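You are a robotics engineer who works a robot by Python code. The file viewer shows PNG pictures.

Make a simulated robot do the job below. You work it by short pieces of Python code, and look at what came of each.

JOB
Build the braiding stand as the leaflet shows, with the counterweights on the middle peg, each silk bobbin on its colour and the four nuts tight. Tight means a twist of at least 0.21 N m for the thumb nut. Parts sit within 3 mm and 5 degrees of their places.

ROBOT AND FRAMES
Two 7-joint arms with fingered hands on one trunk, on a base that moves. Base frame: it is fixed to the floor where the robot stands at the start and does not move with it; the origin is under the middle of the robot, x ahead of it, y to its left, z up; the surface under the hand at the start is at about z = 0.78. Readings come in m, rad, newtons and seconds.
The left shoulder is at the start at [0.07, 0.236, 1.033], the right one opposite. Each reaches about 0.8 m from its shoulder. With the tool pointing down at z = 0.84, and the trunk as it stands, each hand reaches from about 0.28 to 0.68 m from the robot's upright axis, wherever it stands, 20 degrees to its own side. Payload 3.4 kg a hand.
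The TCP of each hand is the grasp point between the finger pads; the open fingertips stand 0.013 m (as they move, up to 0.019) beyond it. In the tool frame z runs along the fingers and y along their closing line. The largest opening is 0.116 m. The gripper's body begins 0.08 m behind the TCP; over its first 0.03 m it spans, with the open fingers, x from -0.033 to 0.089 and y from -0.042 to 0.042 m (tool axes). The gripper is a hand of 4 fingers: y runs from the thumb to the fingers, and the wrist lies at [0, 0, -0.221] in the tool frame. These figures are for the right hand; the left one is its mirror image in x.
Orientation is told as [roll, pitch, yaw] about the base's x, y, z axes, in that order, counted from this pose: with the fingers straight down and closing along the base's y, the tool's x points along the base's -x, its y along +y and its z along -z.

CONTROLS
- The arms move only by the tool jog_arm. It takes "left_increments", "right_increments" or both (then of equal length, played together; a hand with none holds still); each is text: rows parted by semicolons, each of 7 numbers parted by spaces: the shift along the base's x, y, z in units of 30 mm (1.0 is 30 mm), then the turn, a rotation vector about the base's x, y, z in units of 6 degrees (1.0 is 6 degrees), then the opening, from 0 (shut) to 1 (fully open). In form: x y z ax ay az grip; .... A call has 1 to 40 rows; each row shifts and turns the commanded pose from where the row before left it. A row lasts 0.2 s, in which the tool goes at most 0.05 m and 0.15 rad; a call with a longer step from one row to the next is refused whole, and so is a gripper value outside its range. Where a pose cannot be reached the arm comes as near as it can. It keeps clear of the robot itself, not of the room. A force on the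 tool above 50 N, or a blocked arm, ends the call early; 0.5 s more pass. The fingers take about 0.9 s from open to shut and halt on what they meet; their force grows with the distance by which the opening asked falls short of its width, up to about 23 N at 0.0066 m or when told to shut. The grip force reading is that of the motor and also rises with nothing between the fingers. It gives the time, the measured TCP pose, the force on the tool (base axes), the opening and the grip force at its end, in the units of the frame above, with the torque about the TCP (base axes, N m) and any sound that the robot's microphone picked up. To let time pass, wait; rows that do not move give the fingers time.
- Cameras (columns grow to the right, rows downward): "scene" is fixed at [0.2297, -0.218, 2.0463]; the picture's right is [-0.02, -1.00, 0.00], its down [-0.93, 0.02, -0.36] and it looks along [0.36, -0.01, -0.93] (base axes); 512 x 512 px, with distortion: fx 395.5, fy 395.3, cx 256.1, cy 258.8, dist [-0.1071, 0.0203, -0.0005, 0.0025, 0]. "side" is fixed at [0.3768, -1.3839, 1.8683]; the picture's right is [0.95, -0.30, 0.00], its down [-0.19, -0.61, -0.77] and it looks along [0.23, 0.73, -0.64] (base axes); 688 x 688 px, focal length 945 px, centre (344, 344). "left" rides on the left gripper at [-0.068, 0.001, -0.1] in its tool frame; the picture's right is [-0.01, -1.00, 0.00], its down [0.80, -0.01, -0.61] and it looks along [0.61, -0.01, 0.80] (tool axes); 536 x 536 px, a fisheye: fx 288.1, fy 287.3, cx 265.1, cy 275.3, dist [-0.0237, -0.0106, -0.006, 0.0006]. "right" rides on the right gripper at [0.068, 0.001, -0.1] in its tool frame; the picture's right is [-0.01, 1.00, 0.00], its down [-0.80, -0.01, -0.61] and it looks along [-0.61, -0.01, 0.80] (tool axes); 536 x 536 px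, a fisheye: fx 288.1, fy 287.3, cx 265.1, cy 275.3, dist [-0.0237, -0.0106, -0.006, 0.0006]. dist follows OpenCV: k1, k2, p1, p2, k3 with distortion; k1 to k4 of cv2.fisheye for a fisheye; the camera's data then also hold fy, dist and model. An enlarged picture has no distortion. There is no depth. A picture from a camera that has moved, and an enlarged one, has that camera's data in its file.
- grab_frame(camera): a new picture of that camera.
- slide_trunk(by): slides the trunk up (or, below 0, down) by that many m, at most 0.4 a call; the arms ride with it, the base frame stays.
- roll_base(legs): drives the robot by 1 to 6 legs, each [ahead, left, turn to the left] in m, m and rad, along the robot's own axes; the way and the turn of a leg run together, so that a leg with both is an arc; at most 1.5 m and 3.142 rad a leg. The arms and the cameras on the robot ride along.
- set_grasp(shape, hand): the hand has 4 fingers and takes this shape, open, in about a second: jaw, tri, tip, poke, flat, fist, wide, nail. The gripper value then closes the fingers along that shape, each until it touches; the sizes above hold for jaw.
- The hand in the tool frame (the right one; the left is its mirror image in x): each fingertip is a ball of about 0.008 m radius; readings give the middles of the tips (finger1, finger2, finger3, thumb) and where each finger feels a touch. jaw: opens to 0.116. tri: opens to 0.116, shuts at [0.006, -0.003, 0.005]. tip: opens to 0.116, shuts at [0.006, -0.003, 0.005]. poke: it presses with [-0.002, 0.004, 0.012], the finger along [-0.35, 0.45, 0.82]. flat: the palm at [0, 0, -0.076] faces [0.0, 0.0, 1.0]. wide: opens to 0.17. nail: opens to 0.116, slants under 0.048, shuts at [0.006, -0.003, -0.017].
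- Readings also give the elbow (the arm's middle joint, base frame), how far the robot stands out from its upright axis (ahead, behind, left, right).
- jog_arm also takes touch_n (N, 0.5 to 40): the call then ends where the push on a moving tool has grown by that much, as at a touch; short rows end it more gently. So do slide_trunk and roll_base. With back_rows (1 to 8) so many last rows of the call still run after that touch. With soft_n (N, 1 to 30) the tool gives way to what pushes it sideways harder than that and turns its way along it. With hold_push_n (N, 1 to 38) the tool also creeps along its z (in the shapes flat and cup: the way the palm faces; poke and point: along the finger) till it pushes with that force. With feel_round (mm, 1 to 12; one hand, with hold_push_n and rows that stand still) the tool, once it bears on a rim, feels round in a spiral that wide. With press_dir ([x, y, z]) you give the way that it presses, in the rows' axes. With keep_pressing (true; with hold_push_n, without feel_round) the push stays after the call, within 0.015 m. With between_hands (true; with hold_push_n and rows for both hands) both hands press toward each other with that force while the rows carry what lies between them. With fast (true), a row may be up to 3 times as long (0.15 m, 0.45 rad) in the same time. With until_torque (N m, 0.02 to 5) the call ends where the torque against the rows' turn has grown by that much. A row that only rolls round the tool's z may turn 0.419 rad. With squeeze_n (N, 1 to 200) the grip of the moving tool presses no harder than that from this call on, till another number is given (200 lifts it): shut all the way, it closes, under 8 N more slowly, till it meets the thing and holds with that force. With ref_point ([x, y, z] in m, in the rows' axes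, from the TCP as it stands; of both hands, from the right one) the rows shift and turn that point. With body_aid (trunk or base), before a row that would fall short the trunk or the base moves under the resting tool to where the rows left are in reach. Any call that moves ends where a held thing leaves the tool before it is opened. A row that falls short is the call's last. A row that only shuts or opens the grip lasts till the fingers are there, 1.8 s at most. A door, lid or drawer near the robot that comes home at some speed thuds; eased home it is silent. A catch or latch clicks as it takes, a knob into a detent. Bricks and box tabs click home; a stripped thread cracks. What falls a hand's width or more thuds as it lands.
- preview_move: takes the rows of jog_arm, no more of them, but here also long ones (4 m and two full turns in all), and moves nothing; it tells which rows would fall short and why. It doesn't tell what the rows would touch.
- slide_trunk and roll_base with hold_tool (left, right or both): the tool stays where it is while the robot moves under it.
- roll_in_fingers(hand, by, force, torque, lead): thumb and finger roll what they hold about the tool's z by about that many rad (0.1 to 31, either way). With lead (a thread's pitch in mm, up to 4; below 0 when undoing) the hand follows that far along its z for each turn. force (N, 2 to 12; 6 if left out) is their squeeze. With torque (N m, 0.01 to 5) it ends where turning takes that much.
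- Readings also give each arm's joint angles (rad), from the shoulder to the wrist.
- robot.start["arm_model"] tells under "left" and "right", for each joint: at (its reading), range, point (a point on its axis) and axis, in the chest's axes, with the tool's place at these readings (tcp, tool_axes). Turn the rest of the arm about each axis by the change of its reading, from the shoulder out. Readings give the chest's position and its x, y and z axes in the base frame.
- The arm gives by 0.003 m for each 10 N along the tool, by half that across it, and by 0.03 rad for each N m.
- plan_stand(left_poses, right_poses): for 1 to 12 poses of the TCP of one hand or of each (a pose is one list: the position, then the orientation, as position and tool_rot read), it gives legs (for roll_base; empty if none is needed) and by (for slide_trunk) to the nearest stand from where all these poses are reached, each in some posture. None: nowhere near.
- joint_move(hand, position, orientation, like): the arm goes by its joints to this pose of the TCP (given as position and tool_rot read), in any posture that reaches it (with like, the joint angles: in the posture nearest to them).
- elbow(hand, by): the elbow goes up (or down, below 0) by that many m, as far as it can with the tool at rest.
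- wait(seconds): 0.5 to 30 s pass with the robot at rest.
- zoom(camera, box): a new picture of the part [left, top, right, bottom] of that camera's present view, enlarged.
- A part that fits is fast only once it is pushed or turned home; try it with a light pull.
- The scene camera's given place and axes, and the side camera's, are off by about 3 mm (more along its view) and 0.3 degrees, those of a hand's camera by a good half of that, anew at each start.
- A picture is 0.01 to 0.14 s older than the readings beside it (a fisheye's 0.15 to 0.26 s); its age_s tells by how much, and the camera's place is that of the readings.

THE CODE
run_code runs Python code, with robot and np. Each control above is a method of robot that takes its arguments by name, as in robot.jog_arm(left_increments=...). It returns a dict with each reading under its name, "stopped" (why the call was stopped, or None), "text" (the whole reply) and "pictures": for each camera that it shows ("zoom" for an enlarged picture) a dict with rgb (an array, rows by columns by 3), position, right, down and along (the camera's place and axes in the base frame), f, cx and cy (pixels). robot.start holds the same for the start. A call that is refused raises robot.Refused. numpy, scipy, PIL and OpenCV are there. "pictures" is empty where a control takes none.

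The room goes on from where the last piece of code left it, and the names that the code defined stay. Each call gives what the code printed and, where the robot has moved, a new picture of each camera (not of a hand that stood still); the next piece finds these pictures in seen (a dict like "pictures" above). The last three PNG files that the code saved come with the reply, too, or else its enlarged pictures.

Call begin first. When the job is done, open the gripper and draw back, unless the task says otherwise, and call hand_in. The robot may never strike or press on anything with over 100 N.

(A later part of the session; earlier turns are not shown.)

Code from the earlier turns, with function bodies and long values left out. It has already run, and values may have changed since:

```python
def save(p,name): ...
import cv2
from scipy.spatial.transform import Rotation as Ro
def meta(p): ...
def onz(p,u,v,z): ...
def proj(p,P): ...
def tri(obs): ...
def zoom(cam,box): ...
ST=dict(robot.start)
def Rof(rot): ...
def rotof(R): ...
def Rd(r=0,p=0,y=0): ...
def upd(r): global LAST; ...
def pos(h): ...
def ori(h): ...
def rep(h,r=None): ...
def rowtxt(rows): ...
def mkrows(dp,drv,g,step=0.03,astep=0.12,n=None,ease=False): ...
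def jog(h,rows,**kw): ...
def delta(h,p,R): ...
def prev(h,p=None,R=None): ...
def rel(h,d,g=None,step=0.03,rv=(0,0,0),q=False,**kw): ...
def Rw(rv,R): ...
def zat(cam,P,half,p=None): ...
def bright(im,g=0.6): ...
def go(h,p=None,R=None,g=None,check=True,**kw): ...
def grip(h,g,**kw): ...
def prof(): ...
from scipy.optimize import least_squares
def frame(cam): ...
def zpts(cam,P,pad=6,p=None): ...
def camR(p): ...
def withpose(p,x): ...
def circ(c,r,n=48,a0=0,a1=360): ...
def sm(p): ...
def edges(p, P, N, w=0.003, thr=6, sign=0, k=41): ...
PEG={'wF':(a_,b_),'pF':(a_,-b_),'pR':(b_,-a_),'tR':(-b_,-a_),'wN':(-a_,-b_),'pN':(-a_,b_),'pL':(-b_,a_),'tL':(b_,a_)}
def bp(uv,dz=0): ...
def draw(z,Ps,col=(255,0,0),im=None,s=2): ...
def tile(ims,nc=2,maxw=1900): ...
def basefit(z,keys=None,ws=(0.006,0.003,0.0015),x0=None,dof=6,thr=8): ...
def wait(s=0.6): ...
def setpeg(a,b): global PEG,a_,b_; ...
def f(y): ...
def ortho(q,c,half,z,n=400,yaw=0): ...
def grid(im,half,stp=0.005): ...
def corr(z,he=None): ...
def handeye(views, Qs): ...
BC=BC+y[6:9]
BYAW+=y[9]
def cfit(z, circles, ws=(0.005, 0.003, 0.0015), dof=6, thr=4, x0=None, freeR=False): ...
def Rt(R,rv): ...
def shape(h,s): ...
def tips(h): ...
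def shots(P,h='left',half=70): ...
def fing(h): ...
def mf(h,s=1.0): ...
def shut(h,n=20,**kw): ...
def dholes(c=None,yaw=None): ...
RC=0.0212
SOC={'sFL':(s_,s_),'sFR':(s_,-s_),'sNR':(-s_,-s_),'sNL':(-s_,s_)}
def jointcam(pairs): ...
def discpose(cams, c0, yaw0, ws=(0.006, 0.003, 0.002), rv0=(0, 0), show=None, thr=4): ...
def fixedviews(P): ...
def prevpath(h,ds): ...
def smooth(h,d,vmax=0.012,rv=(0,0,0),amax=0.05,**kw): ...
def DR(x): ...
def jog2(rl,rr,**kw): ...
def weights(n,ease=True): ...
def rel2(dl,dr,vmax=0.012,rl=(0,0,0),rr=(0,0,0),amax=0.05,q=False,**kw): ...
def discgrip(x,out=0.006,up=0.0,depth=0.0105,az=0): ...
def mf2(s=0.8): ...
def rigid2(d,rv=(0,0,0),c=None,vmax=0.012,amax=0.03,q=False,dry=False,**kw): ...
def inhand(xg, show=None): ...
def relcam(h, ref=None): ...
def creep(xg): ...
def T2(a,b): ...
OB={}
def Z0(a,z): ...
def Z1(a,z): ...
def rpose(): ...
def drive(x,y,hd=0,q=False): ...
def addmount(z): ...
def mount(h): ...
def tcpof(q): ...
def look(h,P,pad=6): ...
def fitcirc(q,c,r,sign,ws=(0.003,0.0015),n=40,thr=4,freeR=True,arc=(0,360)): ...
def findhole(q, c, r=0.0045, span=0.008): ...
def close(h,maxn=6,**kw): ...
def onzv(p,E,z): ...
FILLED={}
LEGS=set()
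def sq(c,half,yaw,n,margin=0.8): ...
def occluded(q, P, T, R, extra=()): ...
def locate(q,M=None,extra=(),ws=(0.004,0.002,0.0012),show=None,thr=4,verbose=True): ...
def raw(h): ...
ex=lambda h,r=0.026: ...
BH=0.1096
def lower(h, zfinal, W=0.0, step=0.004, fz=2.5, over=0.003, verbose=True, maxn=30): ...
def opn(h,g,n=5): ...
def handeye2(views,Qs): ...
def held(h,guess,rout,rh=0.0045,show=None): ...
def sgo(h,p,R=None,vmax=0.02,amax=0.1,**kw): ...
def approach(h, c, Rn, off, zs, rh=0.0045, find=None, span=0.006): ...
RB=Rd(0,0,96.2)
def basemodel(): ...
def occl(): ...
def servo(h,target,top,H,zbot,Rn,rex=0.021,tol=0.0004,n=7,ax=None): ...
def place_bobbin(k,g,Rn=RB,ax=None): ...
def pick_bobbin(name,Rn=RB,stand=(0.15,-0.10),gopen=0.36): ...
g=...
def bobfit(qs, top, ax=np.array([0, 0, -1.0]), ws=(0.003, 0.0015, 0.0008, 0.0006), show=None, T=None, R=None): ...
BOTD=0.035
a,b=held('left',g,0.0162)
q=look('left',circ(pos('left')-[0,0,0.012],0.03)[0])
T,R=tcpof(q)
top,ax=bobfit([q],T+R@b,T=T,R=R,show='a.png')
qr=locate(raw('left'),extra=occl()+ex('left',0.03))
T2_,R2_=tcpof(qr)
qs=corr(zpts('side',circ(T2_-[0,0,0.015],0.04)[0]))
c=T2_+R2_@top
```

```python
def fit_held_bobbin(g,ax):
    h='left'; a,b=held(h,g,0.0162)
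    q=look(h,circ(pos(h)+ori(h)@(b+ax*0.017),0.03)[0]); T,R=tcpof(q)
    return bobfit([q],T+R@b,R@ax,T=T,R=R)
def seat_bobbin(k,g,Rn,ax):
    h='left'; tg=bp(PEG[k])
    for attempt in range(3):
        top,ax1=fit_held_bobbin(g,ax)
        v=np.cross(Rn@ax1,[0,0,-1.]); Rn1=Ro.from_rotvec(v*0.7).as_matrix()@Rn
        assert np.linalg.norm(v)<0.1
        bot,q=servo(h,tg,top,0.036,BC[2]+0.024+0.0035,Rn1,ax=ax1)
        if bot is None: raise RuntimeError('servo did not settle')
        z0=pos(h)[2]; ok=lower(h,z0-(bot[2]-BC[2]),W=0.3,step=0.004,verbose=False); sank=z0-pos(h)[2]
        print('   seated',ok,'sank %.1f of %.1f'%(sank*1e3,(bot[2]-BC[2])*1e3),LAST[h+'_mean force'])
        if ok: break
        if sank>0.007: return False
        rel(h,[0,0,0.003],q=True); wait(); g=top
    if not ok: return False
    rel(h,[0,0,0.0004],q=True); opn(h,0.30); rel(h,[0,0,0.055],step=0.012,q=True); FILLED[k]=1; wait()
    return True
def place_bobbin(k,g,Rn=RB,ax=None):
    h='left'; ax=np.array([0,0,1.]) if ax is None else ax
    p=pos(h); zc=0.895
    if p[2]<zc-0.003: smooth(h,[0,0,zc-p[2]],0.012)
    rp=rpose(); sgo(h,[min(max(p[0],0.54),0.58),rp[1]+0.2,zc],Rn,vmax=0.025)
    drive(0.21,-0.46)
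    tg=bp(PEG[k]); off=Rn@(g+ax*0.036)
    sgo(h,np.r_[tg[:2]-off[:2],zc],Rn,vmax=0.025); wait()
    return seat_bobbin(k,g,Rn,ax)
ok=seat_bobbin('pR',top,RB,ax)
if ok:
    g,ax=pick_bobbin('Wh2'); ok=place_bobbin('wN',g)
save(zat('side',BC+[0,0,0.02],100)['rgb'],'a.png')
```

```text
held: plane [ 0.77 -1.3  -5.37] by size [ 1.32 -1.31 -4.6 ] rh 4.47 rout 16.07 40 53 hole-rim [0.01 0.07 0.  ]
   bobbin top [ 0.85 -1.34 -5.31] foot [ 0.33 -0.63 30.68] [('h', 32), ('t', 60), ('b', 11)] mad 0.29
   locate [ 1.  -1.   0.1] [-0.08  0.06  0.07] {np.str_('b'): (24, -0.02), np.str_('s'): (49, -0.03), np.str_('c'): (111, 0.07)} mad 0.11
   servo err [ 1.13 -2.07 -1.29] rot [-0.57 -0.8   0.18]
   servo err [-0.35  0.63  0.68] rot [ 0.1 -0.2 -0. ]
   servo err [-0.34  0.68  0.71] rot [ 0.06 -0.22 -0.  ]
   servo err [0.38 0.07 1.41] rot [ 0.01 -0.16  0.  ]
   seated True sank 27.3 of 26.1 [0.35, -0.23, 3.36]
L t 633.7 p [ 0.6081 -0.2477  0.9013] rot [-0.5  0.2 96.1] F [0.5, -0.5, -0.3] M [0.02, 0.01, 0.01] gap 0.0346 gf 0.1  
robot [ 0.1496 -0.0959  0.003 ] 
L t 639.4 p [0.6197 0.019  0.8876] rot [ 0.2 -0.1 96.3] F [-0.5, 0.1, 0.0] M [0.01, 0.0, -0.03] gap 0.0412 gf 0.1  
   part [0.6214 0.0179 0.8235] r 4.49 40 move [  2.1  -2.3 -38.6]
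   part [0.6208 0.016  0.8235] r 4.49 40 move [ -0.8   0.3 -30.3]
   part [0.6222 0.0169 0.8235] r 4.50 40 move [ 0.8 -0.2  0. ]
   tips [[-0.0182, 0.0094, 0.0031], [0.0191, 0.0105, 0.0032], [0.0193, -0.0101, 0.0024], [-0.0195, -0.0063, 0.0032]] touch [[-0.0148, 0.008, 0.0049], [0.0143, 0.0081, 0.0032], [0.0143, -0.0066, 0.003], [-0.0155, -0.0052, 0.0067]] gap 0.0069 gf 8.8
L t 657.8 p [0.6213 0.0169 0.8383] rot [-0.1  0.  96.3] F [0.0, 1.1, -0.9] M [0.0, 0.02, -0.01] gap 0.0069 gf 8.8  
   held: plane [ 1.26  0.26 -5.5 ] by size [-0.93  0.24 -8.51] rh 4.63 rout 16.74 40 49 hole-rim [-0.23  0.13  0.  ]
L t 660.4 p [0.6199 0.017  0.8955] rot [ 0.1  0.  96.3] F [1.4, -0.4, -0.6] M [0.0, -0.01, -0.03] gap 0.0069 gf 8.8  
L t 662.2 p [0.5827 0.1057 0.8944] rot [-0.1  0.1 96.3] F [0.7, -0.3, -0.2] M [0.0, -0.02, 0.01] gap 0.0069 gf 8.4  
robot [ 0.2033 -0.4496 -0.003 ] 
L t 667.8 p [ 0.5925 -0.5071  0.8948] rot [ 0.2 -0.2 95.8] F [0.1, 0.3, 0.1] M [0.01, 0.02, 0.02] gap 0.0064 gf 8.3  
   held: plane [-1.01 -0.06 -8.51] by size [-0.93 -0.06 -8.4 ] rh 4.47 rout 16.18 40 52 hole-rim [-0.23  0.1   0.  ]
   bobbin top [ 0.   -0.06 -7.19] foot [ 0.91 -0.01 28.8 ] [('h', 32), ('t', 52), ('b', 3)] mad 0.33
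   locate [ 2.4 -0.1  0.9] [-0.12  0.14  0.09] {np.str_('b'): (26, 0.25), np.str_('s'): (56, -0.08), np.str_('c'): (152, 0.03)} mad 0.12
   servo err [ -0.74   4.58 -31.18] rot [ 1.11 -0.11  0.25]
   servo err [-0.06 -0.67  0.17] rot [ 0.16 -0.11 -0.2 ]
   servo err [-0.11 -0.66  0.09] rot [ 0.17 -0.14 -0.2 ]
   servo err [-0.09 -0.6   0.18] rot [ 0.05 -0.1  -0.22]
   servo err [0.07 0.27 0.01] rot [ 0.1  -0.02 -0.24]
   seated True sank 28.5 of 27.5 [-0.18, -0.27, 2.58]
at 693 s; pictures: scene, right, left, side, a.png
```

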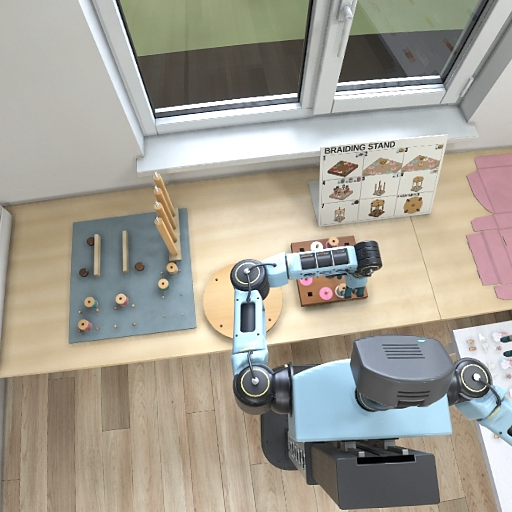

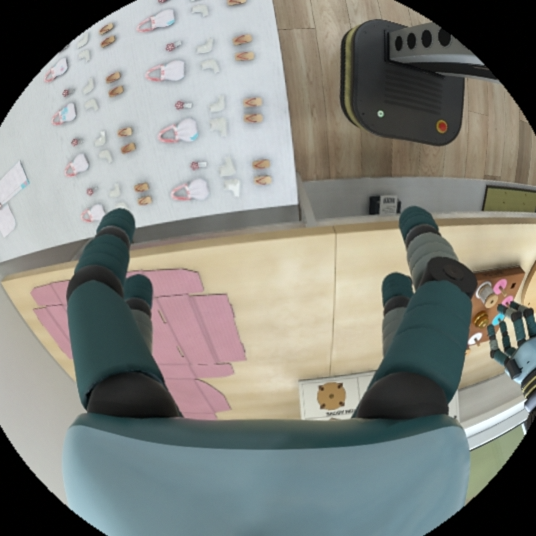

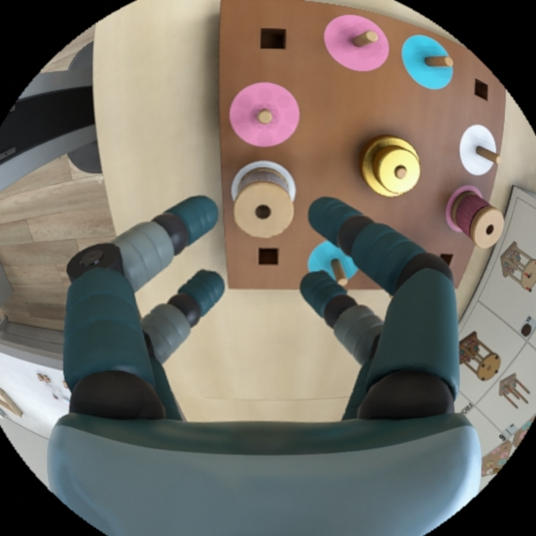

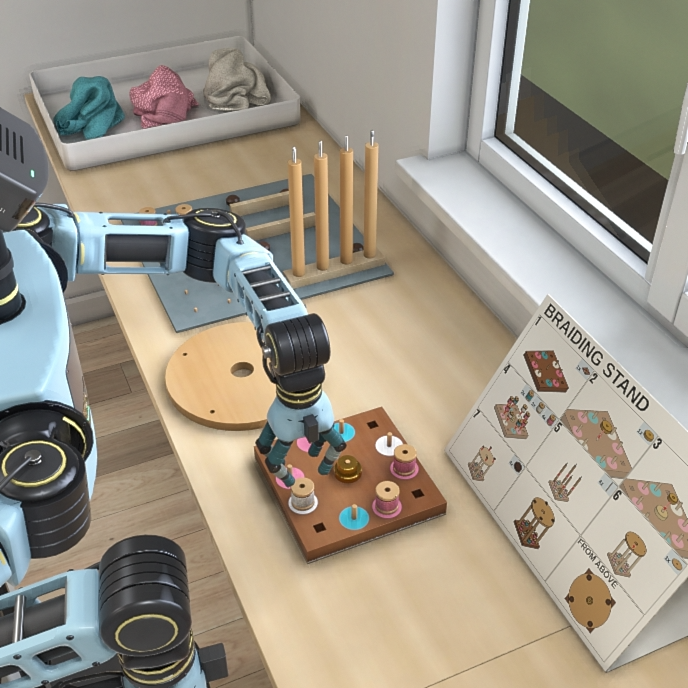

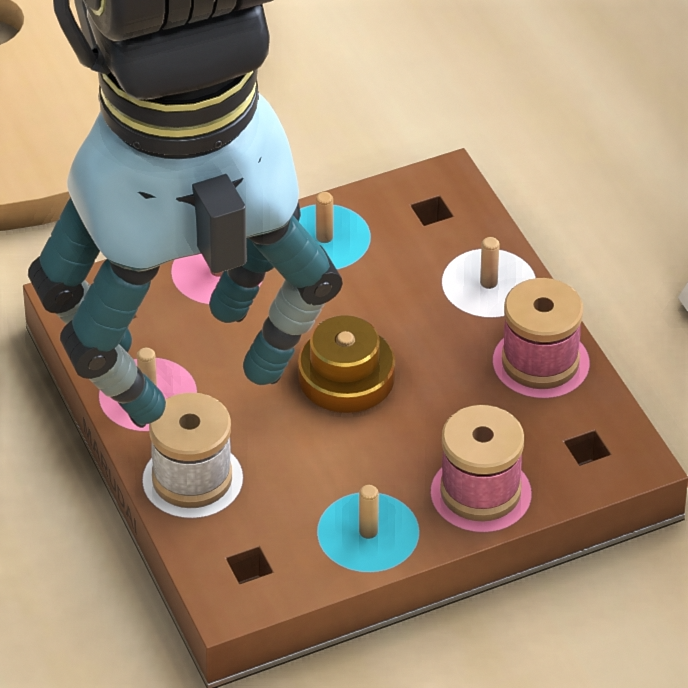

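```python
g,ax=pick_bobbin('T1',Rd(0,0,150))
smooth('left',[0,0,0.057],0.012); sgo('left',[0.58,0.10,0.895],RB)
ok=place_bobbin('tR',g,Rd(0,0,6.2))
save(zat('side',BC+[0,0,0.02],100)['rgb'],'a.png')
```

```text
L t 695.3 p [ 0.6091 -0.2396  0.9   ] rot [-0.4 -0.1 96.3] F [-0.1, -0.3, 0.6] M [0.02, 0.0, 0.02] gap 0.0352 gf 0.1  
robot [ 0.1485 -0.0959  0.011 ] 
L t 701.6 p [0.6249 0.0785 0.8897] rot [  0.1  -0.1 149.7] F [-0.4, 0.5, -0.4] M [-0.03, 0.0, 0.0] gap 0.0417 gf 0.1  
   part [0.6274 0.0776 0.8235] r 4.51 40 move [  0.6  -0.7 -40. ]
   part [0.6271 0.0774 0.8235] r 4.48 40 move [ -1.5   1.  -30.1]
   part [0.6259 0.0786 0.8235] r 4.49 40 move [0.2 0.1 0. ]
   tips [[-0.0183, 0.0083, 0.0036], [0.0201, 0.0135, 0.0031], [0.0193, -0.0099, 0.0036], [-0.0189, -0.0083, 0.0028]] touch [[-0.015, 0.0068, 0.0044], [0.0136, 0.0106, 0.0033], [0.015, -0.0077, 0.0042], [-0.0149, -0.0054, 0.0032]] gap 0.0092 gf 11.8
L t 718.1 p [0.6271 0.0786 0.8394] rot [  0.1  -0.1 150.2] F [-0.1, -0.6, -0.6] M [-0.03, 0.01, -0.01] gap 0.0092 gf 12.1  
   held: plane [ 2.1   0.86 -5.5 ] by size [ 2.32  0.86 -5.19] rh 4.50 rout 16.15 40 58 hole-rim [-0.05  0.01  0.  ]
L t 720.9 p [0.6254 0.0779 0.8972] rot [  0.1  -0.1 150.2] F [0.0, -0.4, -1.1] M [0.03, -0.02, 0.04] gap 0.0092 gf 11.5  
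L t 724.1 p [0.5797 0.1002 0.8951] rot [ 0.1  0.3 95.9] F [0.7, 0.2, -0.6] M [-0.01, 0.03, 0.0] gap 0.0091 gf 11.8  
L t 728.5 p [0.5824 0.1026 0.8943] rot [0.1 0.  6.4] F [-0.1, -0.1, -0.1] M [0.0, -0.01, 0.02] gap 0.009 gf 12.1  
robot [ 0.209  -0.4769 -0.007 ] 
L t 735.4 p [ 0.6569 -0.5544  0.896 ] rot [-0.1  0.   6.2] F [0.7, -0.2, -0.6] M [-0.01, -0.01, 0.0] gap 0.009 gf 11.4  
   held: plane [ 2.31  0.61 -5.19] by size [ 2.03  0.6  -5.57] rh 4.54 rout 16.27 40 56 hole-rim [0.04 0.04 0.  ]
   bobbin top [ 1.82  0.61 -5.88] foot [ 1.75  0.47 30.12] [('h', 32), ('t', 60), ('b', 4)] mad 0.22
   locate [ 1.2 -0.8  1. ] [-0.02  0.05  0.08] {np.str_('b'): (36, 0.15), np.str_('s'): (56, -0.18), np.str_('c'): (124, 0.09)} mad 0.22
   servo err [ -2.27   1.75 -29.7 ] rot [ 0.33  0.15 -0.1 ]
   servo err [-0.04 -0.38 -1.35] rot [ 0.26  0.13 -0.03]
   seated True sank 29.3 of 28.8 [-0.74, -0.59, 2.84]
at 760 s; pictures: scene, right, left, side, a.png
```

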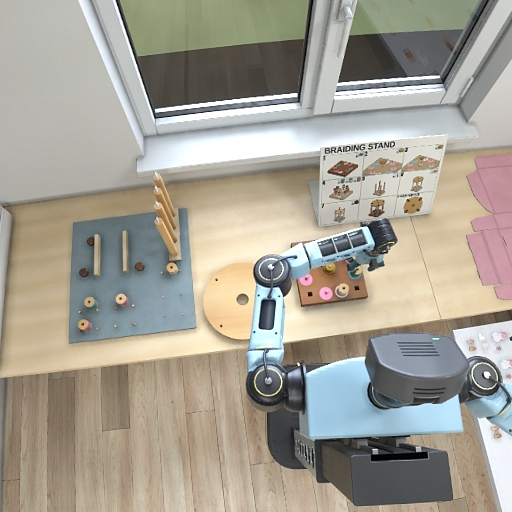

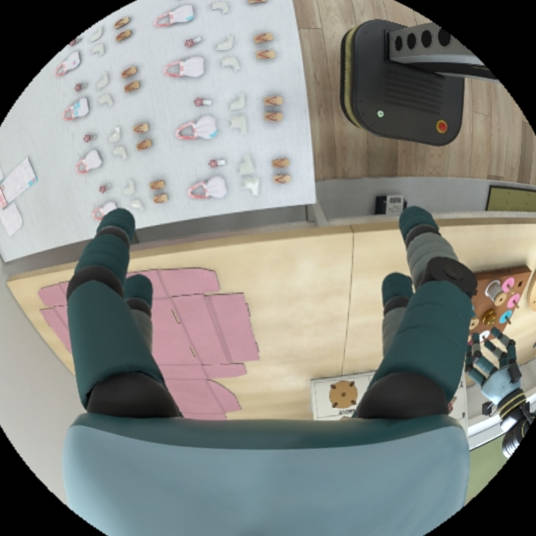

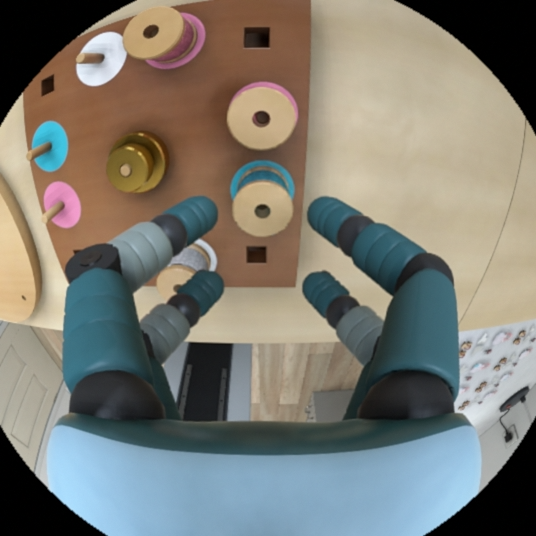

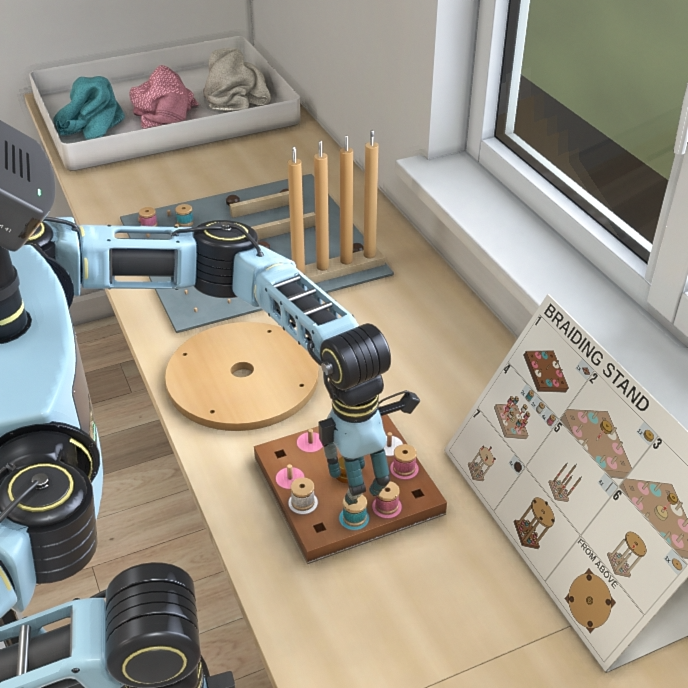

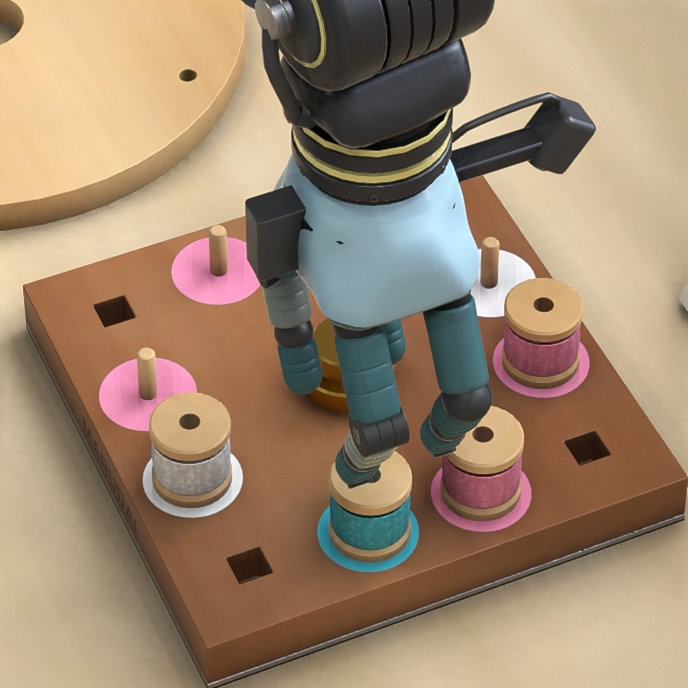

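```python
h='left'
rel(h,[0,0,0.01],q=True); sgo(h,[0.61,-0.26,0.90],RB,vmax=0.035); drive(0.15,-0.10)
shape(h,'jaw'); opn(h,0.42,1)
Rn=Rt(Rd(0,0,174),[0,10,0]); off=np.array([0.019,0,0.005]); c=OB['Wh1'].copy(); c[2]=0.8235
sgo(h,[0.58,0.07,0.90],Rn,vmax=0.03)
sgo(h,c+[-0.01,0,0.035]-Rn@off,Rn,vmax=0.015); wait()
print(ST['left_joint angles'])
save(tile([zat('side',c+[0,0,0.13],130)['rgb'],cv2.resize(zat('scene',c+[0,0,0.15],55)['rgb'],(688,688))]),'a.png')
```

```text
L t 764.9 p [ 0.6083 -0.26    0.8995] rot [ 0.3  0.2 95.9] F [0.2, -0.3, 0.0] M [0.01, -0.01, 0.0] gap 0.0365 gf 0.1  
robot [ 0.1436 -0.1058  0.003 ] 
L t 774.6 p [0.5801 0.0709 0.8983] rot [ -0.4  10.  174.2] F [0.4, -0.1, -0.7] M [0.01, 0.01, -0.02] gap 0.0482 gf 0.1  
L t 776.7 p [0.6504 0.0548 0.8622] rot [  0.2   9.7 174.1] F [0.4, -0.7, -0.9] M [0.01, 0.01, 0.0] gap 0.0482 gf 0.1  
[1.155, 0.745, -1.223, 1.799, -1.983, 1.578, 2.445]
at 777 s; pictures: scene, right, left, side, a.png
```

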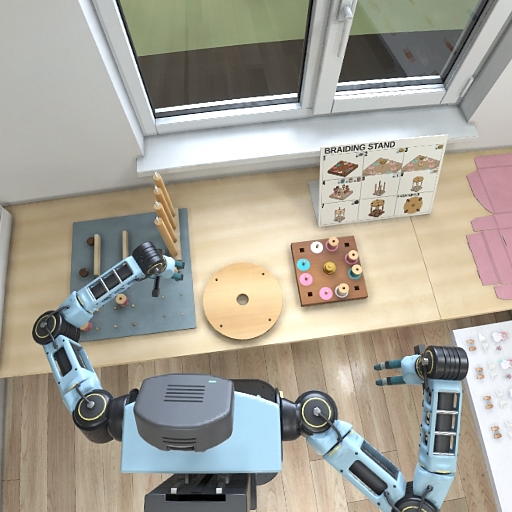

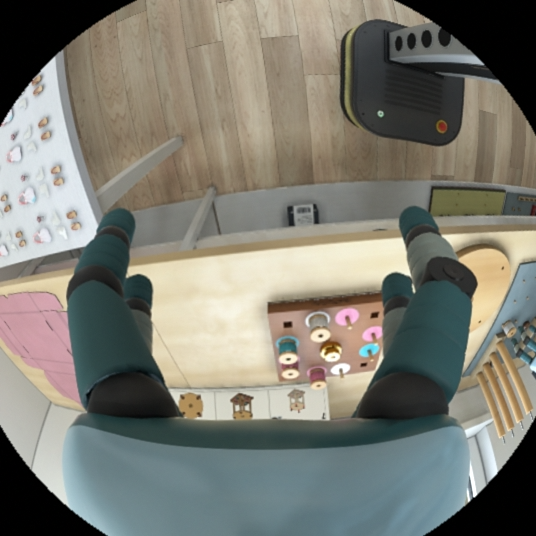

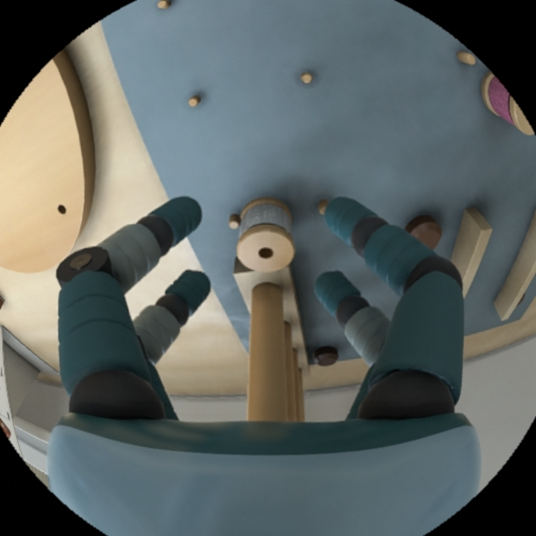

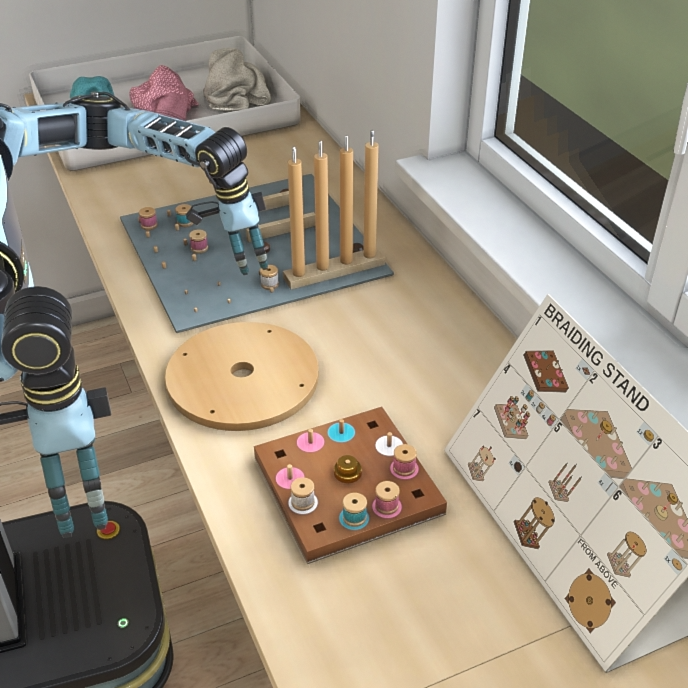

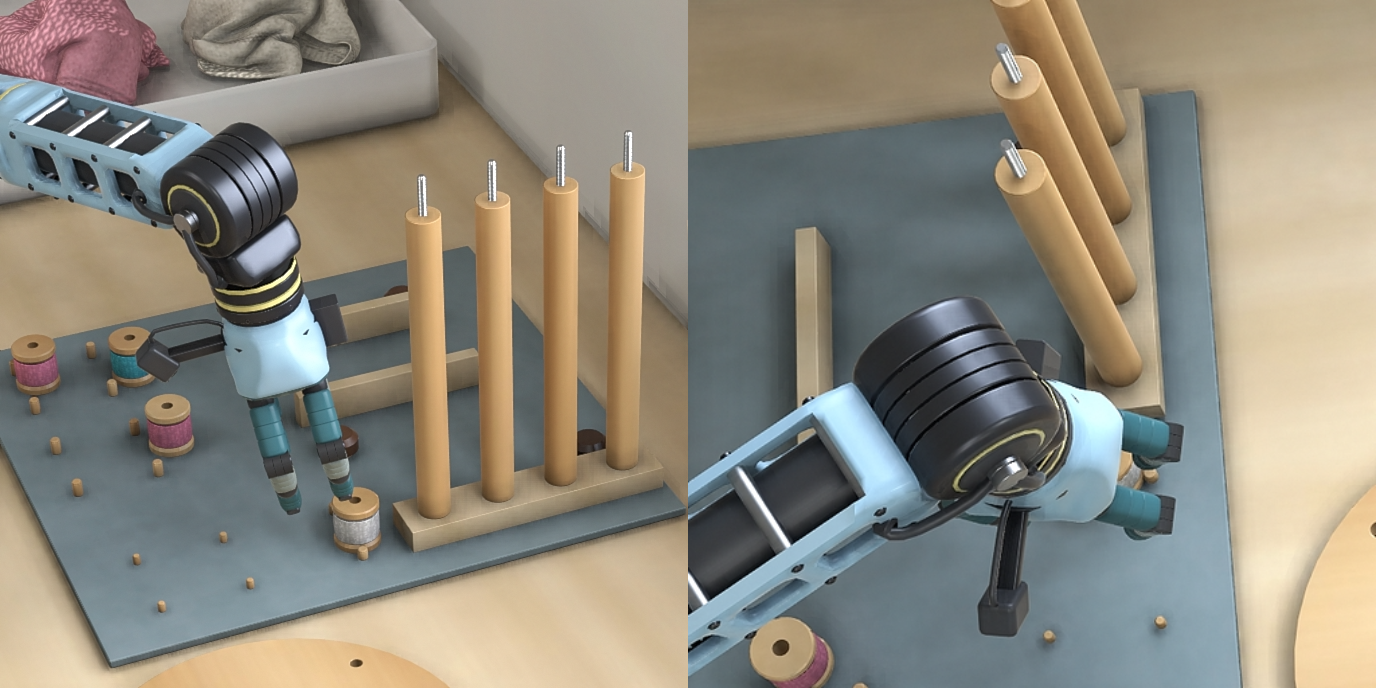

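```python
c=approach(h,c,Rn,off,[0.84,0.8145,None])
close(h,squeeze_n=8); t=LAST.get('left_touch'); assert t[1] is not None and t[2] is not None
smooth(h,[0,0,0.018],0.005); smooth(h,[-0.055,0,0],0.01); smooth(h,[0,0,-0.014],0.005)
r=rel(h,[0,0,-0.007],step=0.001,touch_n=2); assert True
opn(h,0.42); rel(h,[0,0,0.05],step=0.01); wait()
OB['Wh1']=c+[-0.055,0,0]
q=look(h,circ(OB['Wh1'],0.03)[0]); c1,r1,n=findhole(q,OB['Wh1']); print(c1,r1,n); assert n>30 and abs(r1-0.0045)<0.0002
OB['Wh1']=c1
sgo(h,c1+[-0.02,0,0.08],Rd(0,0,135))
g,ax=pick_bobbin('Wh1')
ok=place_bobbin('wF',g)
save(zat('side',BC+[0,0,0.02],100)['rgb'],'a.png')
```

```text
part [0.6839 0.0544 0.8235] r 4.50 40 move [ 13.3   0.3 -20.1]
   part [0.6825 0.0539 0.8235] r 4.49 40 move [ -1.3   0.5 -26.2]
   part [0.6816 0.0539 0.8235] r 4.49 40 move [ 0.8 -0.   0. ]
   tips [[-0.0191, 0.0067, 0.0044], [0.0184, 0.0233, 0.0046], [0.0189, -0.0216, 0.0032], [-0.0186, -0.0042, 0.0053]] touch [None, [0.0169, 0.0171, 0.0042], [0.0167, -0.0173, 0.0041], None] gap 0.005 gf 8.3
L t 792.2 p [0.6663 0.0549 0.8332] rot [  0.2   9.7 174.2] F [-0.4, 0.1, -0.6] M [0.0, -0.01, 0.0] gap 0.005 gf 8.4  
L t 794.3 p [0.6104 0.0562 0.8338] rot [  0.2   9.9 174.3] F [0.2, -0.2, -0.7] M [0.03, 0.01, -0.02] gap 0.005 gf 7.8  
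L t 795.4 p [0.6089 0.0556 0.8188] rot [  0.2   9.9 174.3] F [-0.4, -0.4, -1.8] M [0.02, 0.02, 0.01] gap 0.005 gf 8.2  
L t 797.0 p [0.6091 0.0552 0.8166] rot [  0.2   9.9 174.3] F [0.0, 0.7, 0.1] M [-0.01, -0.04, -0.02] gap 0.005 gf 7.5 STOP: stopped in row 5 (left hand): the force on the tool changed by as much as was asked; the commanded pose now lies on the row's line, as far along as the tool got
L t 800.5 p [0.6083 0.0558 0.8656] rot [  0.2   9.9 174.3] F [0.0, 0.4, 0.2] M [-0.02, -0.02, 0.0] gap 0.0484 gf 0.0  
[0.6264 0.0538 0.8235] 0.004448274074391591 40
L t 803.6 p [0.606  0.0538 0.9058] rot [  0.3   0.2 134.8] F [-0.2, -0.1, 1.3] M [0.02, -0.01, -0.01] gap 0.0484 gf 0.0  
L t 807.0 p [0.6277 0.0529 0.8883] rot [-0.1 -0.1 96.1] F [-0.5, -0.7, -0.6] M [-0.02, 0.02, 0.01] gap 0.0421 gf 0.1  
   part [0.6275 0.0535 0.8235] r 4.44 40 move [ -0.4  -0.  -37.3]
   part [0.6273 0.0516 0.8235] r 4.49 40 move [ -1.2  -1.1 -31.9]
   part [0.6278 0.0534 0.8235] r 4.50 40 move [ 0.1 -0.4  0. ]
   tips [[-0.0194, 0.0119, 0.0046], [0.0189, 0.0098, 0.0026], [0.0184, -0.0103, 0.0032], [-0.0184, -0.0111, 0.0038]] touch [[-0.014, 0.0091, 0.004], [0.0134, 0.0087, 0.0034], [0.0152, -0.0065, 0.0032], [-0.0135, -0.0087, 0.0036]] gap 0.0108 gf 11.8
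L t 818.4 p [0.6268 0.0512 0.8361] rot [-0.1 -0.1 96.1] F [0.1, 0.3, 0.7] M [0.01, -0.01, 0.02] gap 0.0107 gf 12.0  
   held: plane [ 2.22  0.14 -5.51] by size [ 0.3   0.13 -8.11] rh 4.63 rout 16.67 40 54 hole-rim [-0.09  0.08  0.  ]
L t 821.0 p [0.6265 0.0517 0.8966] rot [-0.2 -0.1 96.1] F [-0.2, -0.2, 0.1] M [0.01, 0.01, 0.0] gap 0.0106 gf 11.7  
L t 822.0 p [0.5814 0.0931 0.8952] rot [ 0.   0.  96.2] F [0.5, -0.2, 0.3] M [-0.03, -0.03, 0.0] gap 0.0106 gf 11.8  
robot [ 0.2116 -0.4651 -0.003 ] 
L t 827.5 p [ 0.7487 -0.4326  0.8943] rot [ 0.   0.2 96.3] F [-0.1, 0.0, -0.5] M [0.04, 0.02, -0.01] gap 0.0105 gf 11.9  
   held: plane [ 0.27 -0.01 -8.11] by size [-0.11 -0.01 -8.63] rh 4.50 rout 16.29 40 54 hole-rim [-0.21  0.09  0.  ]
   bobbin top [ 0.47 -0.09 -7.97] foot [ 0.84 -0.35 28.03] [('h', 32), ('t', 78), ('b', 14)] mad 0.34
   locate [ 1.6 -0.8 -0. ] [-0.03  0.25  0.02] {np.str_('b'): (38, 0.1), np.str_('s'): (56, -0.16), np.str_('c'): (159, 0.04)} mad 0.18
   servo err [ -1.28  -0.05 -29.57] rot [ 0.61  0.11 -0.16]
   servo err [-0.74 -0.19 -0.61] rot [0.21 0.25 0.36]
   servo err [ 0.29 -0.3  -0.91] rot [0.17 0.23 0.36]
   servo err [ 0.25 -0.3  -0.9 ] rot [0.16 0.23 0.36]
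   seated True sank 28.9 of 28.4 [0.81, 0.54, 6.11]
at 856 s; pictures: scene, right, left, side, a.png
```

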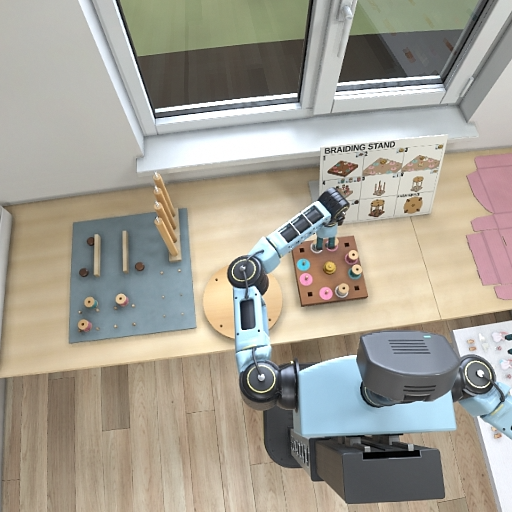

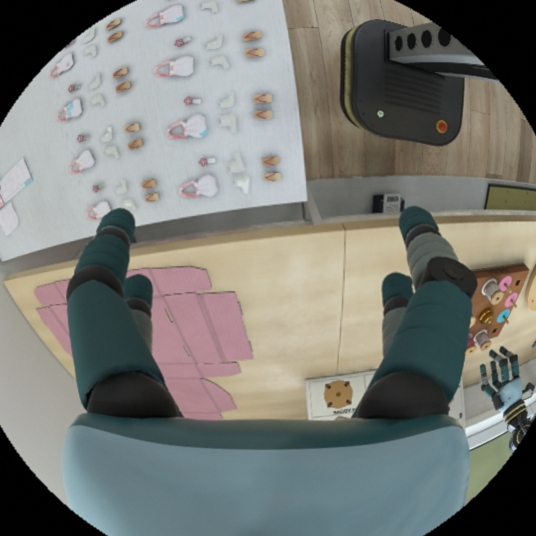

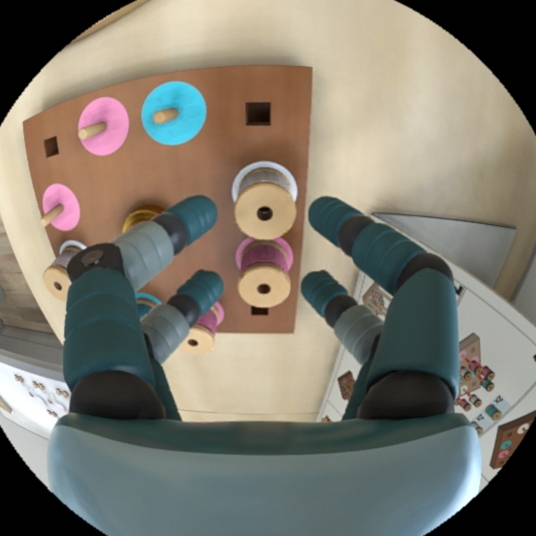

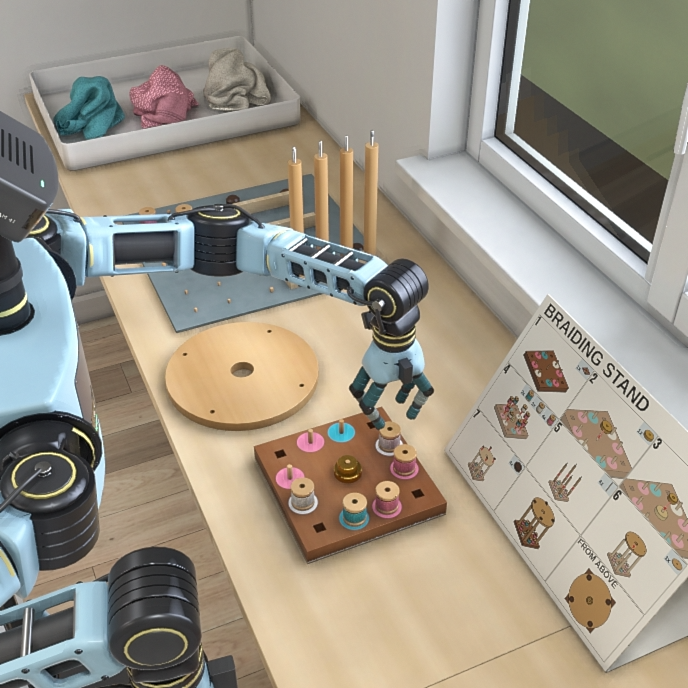

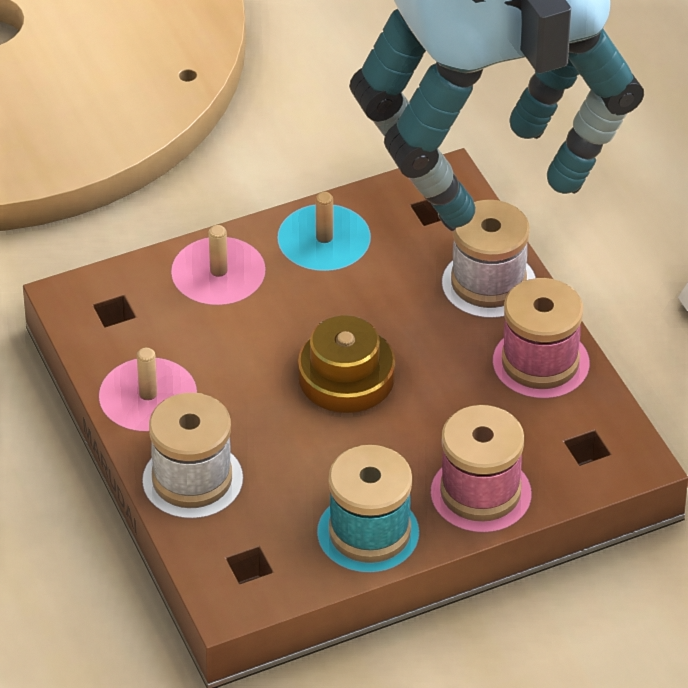

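```python
R6=Rd(0,0,6.2)
for name,k,Rn in [('P3','pN',RB),('T2','tL',R6)]:
    g,ax=pick_bobbin(name); ok=place_bobbin(k,g,Rn)
    if not ok: break
save(zat('side',BC+[0,0,0.02],100)['rgb'],'a.png')
```

```text
L t 859.2 p [ 0.6092 -0.2533  0.9024] rot [-0.3 -0.2 96.4] F [-0.2, 0.0, 0.4] M [-0.01, 0.0, 0.04] gap 0.0358 gf 0.0  
robot [ 0.1501 -0.1001  0.002 ] 
L t 864.9 p [0.5749 0.2139 0.8869] rot [ 0.   0.2 96. ] F [-0.2, 0.1, 0.0] M [-0.02, 0.0, -0.02] gap 0.0412 gf 0.0  
   part [0.5769 0.2156 0.8235] r 4.48 40 move [  1.6   0.2 -38.8]
   part [0.5773 0.2146 0.8235] r 4.50 40 move [ -0.7  -0.7 -31.6]
   part [0.5783 0.2135 0.8235] r 4.52 40 move [ 0.3 -0.8  0. ]
   tips [[-0.0181, 0.0108, 0.0035], [0.0186, 0.0132, 0.003], [0.0181, -0.0124, 0.0037], [-0.0193, -0.0091, 0.0027]] touch [[-0.0143, 0.0071, 0.0045], [0.0142, 0.0101, 0.0029], [0.0143, -0.0087, 0.0041], [-0.0143, -0.0057, 0.0034]] gap 0.0113 gf 8.5
L t 882.4 p [0.5769 0.2145 0.8381] rot [ 0.   0.1 96. ] F [0.6, -0.9, -0.6] M [-0.02, 0.04, 0.01] gap 0.0113 gf 8.8  
   held: plane [ 3.95  0.6  -5.49] by size [ 2.4   0.58 -7.55] rh 4.60 rout 16.57 40 55 hole-rim [-0.01  0.05  0.  ]
L t 884.9 p [0.577  0.2132 0.8957] rot [-0.1  0.2 96. ] F [0.2, 0.3, -0.1] M [-0.02, 0.03, -0.01] gap 0.0113 gf 8.2  
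L t 886.8 p [0.5756 0.0988 0.8952] rot [-0.1  0.  96.4] F [0.8, -0.3, -0.5] M [-0.01, 0.05, -0.03] gap 0.0113 gf 8.3  
robot [ 0.2087 -0.465   0.004 ] 
L t 892.4 p [ 0.5875 -0.4487  0.8942] rot [ 0.  -0.3 96.2] F [0.6, -1.0, -0.8] M [0.0, 0.01, 0.03] gap 0.0113 gf 8.4  
   held: plane [ 2.33  0.29 -7.54] by size [ 2.56  0.29 -7.23] rh 4.49 rout 16.14 40 56 hole-rim [-0.    0.02  0.  ]
   bobbin top [ 2.    0.26 -8.05] foot [ 1.46  0.19 27.95] [('h', 32), ('t', 71), ('b', 4)] mad 0.34
   locate [ 1.3 -0.4 -0.1] [-0.01  0.07  0.08] {np.str_('b'): (36, 0.52), np.str_('s'): (56, -0.09), np.str_('c'): (147, -0.01)} mad 0.16
   servo err [ -0.51  -0.42 -30.36] rot [-0.79 -0.02 -0.1 ]
   servo err [-1.51 -1.26  0.75] rot [ 0.13  0.26 -0.05]
   servo err [0.56 0.53 0.37] rot [ 0.32  0.25 -0.03]
   servo err [0.58 0.61 0.67] rot [ 0.11  0.35 -0.06]
   servo err [-0.48 -0.49  0.05] rot [ 0.1   0.26 -0.08]
   servo err [-0.3   0.48  0.6 ] rot [ 0.05  0.26 -0.1 ]
   servo err [1.76 0.18 0.73] rot [ 0.23  0.12 -0.11]
Traceback (most recent call last):
  File "code63", line 4, in <module>
    g,ax=pick_bobbin(name); ok=place_bobbin(k,g,Rn)
                               ~~~~~~~~~~~~^^^^^^^^
  File "code59", line 30, in place_bobbin
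    return seat_bobbin(k,g,Rn,ax)
  File "code59", line 13, in seat_bobbin
    if bot is None: raise RuntimeError('servo did not settle')
                    ^^^^^^^^^^^^^^^^^^^^^^^^^^^^^^^^^^^^^^^^^^
RuntimeError: servo did not settle
at 901 s; pictures: scene, right, left, side, 1290_zoom.png, 1299_zoom.png, 1301_zoom.png
```

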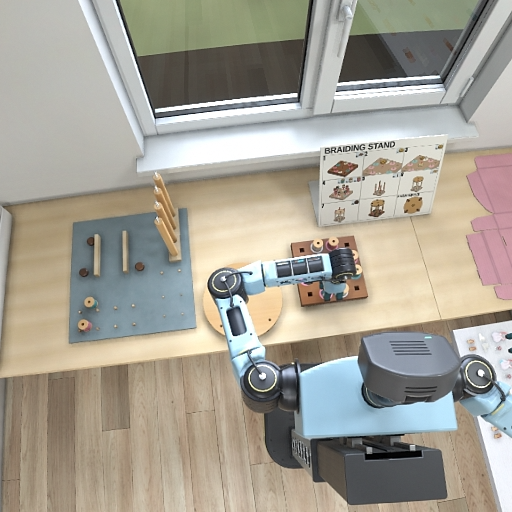

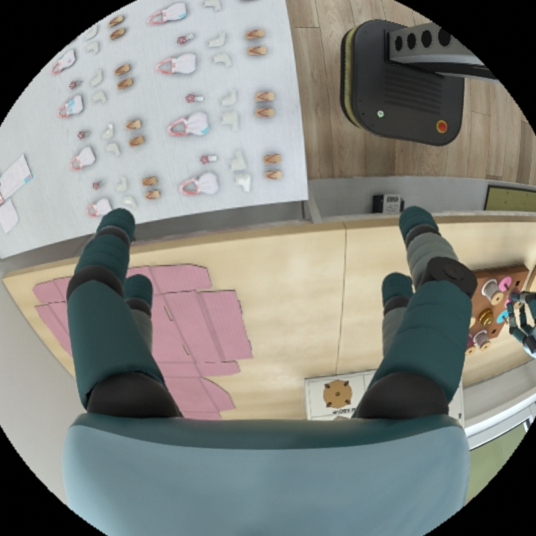

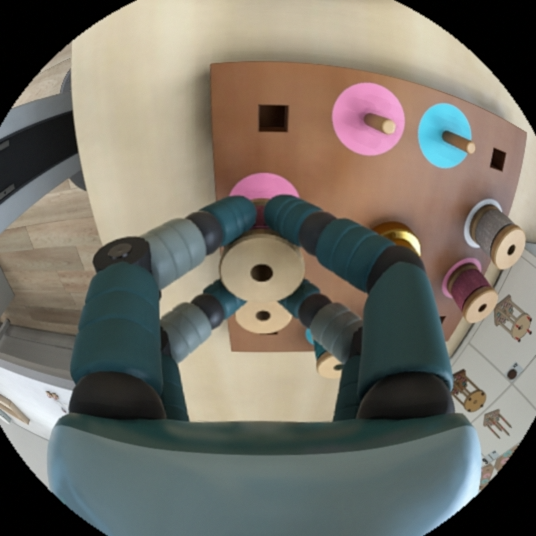

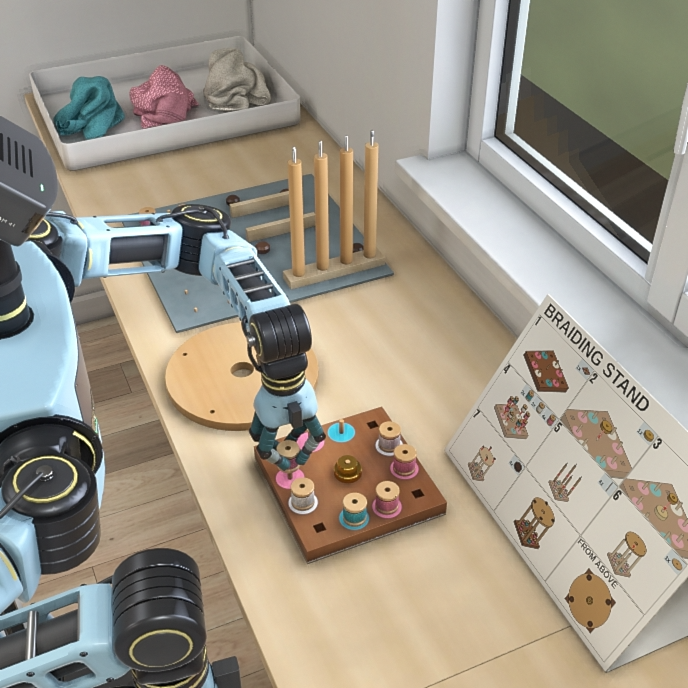

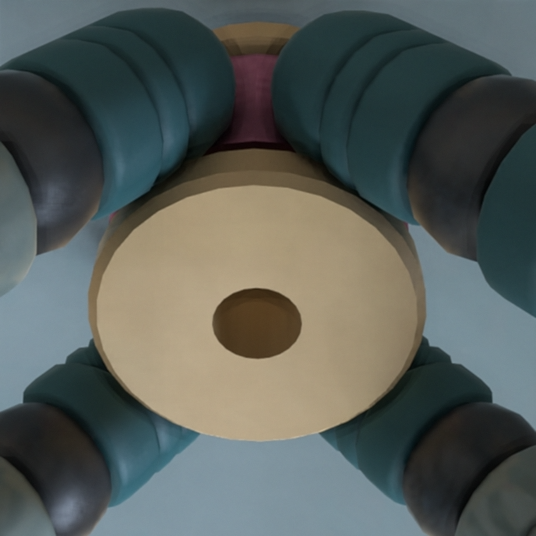

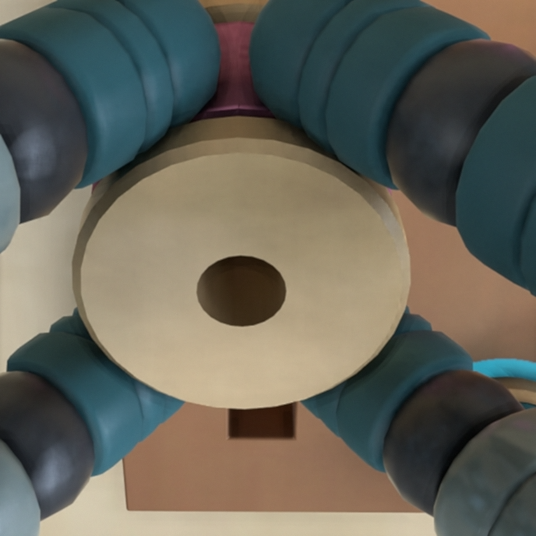

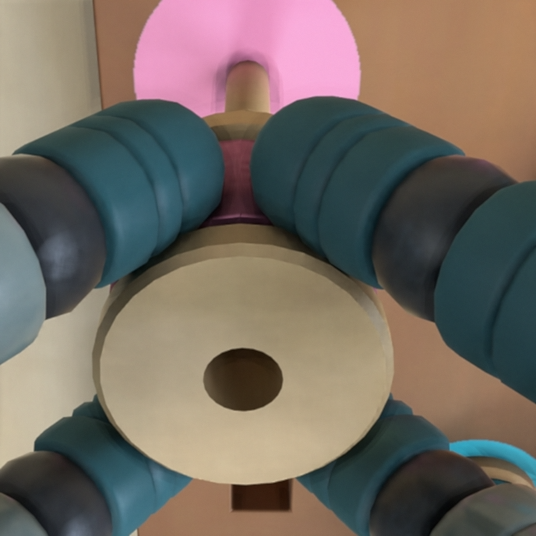

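```python
_servo=servo
def servo(*a,**k):
    k.setdefault('tol',0.0006); k.setdefault('n',12); return _servo(*a,**k)
ok=seat_bobbin('pN',g,RB,np.array([0,0,1.]))
if ok:
    g,ax=pick_bobbin('T2'); ok=place_bobbin('tL',g,R6)
save(zat('side',BC+[0,0,0.02],100)['rgb'],'a.png')
```

```text
held: plane [ 2.35  0.26 -7.55] by size [ 2.12  0.26 -7.85] rh 4.52 rout 16.26 40 56 hole-rim [-0.05  0.07  0.  ]
   bobbin top [ 1.89  0.2  -8.27] foot [ 1.28  0.12 27.72] [('h', 32), ('t', 72), ('b', 7)] mad 0.33
   locate [ 0.9 -1.5 -0.2] [-0.08 -0.03  0.23] {np.str_('b'): (34, 0.39), np.str_('s'): (41, -0.0), np.str_('c'): (129, 0.04)} mad 0.17
   servo err [-0.24 -0.2   0.94] rot [-0.03  0.22 -0.08]
   seated True sank 28.9 of 26.6 [0.31, -0.04, 3.55]
L t 926.3 p [ 0.611  -0.255   0.9007] rot [ 0.3  0.2 96.1] F [-0.3, -0.9, -0.1] M [-0.01, -0.01, 0.04] gap 0.0351 gf 0.1  
robot [ 0.1546 -0.1025 -0.006 ] 
L t 933.1 p [0.5653 0.3198 0.8884] rot [-0.2  0.2 96. ] F [-0.3, -0.2, 0.2] M [-0.02, 0.03, 0.03] gap 0.0418 gf 0.1  
   part [0.567  0.3199 0.8235] r 4.49 40 move [  1.2  -0.7 -39.2]
   part [0.5678 0.3195 0.8235] r 4.47 40 move [  0.7   0.9 -32.6]
   part [0.5667 0.3183 0.8235] r 4.49 40 move [ 0.8 -0.3  0. ]
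   tips [[-0.0191, 0.0121, 0.0028], [0.0186, 0.0095, 0.0031], [0.0184, -0.0088, 0.003], [-0.0188, -0.0097, 0.0032]] touch [[-0.0143, 0.0098, 0.003], [0.0146, 0.0077, 0.0032], [0.0154, -0.0069, 0.0027], [-0.014, -0.0073, 0.0023]] gap 0.0106 gf 8.3
L t 950.3 p [0.5677 0.3187 0.8379] rot [-0.2  0.2 96. ] F [-0.8, 0.2, -0.1] M [-0.02, 0.03, 0.02] gap 0.0106 gf 9.2  
   held: plane [ 1.45  0.49 -5.5 ] by size [ 0.8   0.49 -6.39] rh 4.55 rout 16.36 40 55 hole-rim [-0.02  0.07  0.  ]
L t 952.8 p [0.5677 0.3199 0.896 ] rot [-0.2  0.3 96. ] F [0.0, 0.1, -0.2] M [0.03, -0.02, 0.0] gap 0.0106 gf 10.2  
L t 957.3 p [0.568  0.096  0.8944] rot [ 0.1 -0.2  6.4] F [-0.6, 0.0, 0.1] M [0.02, 0.02, 0.01] gap 0.0105 gf 9.6  
robot [ 0.2083 -0.4575  0.002 ] 
L t 962.1 p [ 0.6898 -0.3874  0.8959] rot [ 0.3 -0.3  6.5] F [-0.8, -0.6, -1.1] M [-0.02, -0.02, 0.0] gap 0.0088 gf 11.7  
   held: plane [ 0.75 -0.09 -6.39] by size [ 0.87 -0.09 -6.23] rh 4.51 rout 16.17 40 60 hole-rim [ 0.02 -0.02  0.  ]
   bobbin top [ 0.69 -0.09 -6.46] foot [ 0.67  0.08 29.54] [('h', 32), ('t', 72), ('b', 12)] mad 0.22
   locate [-0.1 -0.3  0.1] [0.04 0.06 0.13] {np.str_('b'): (48, -0.16), np.str_('s'): (44, -0.13), np.str_('c'): (106, -0.04)} mad 0.19
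   servo err [ -2.84   4.29 -30.12] rot [-0.39  0.26 -0.27]
   servo err [0.26 0.16 1.65] rot [-0.31  0.01 -0.32]
   servo err [ 0.4   0.16 -0.13] rot [-0.39  0.21 -0.33]
   seated True sank 30.3 of 27.6 [-0.61, -0.31, 3.5]
at 987 s; pictures: scene, right, left, side, a.png
```

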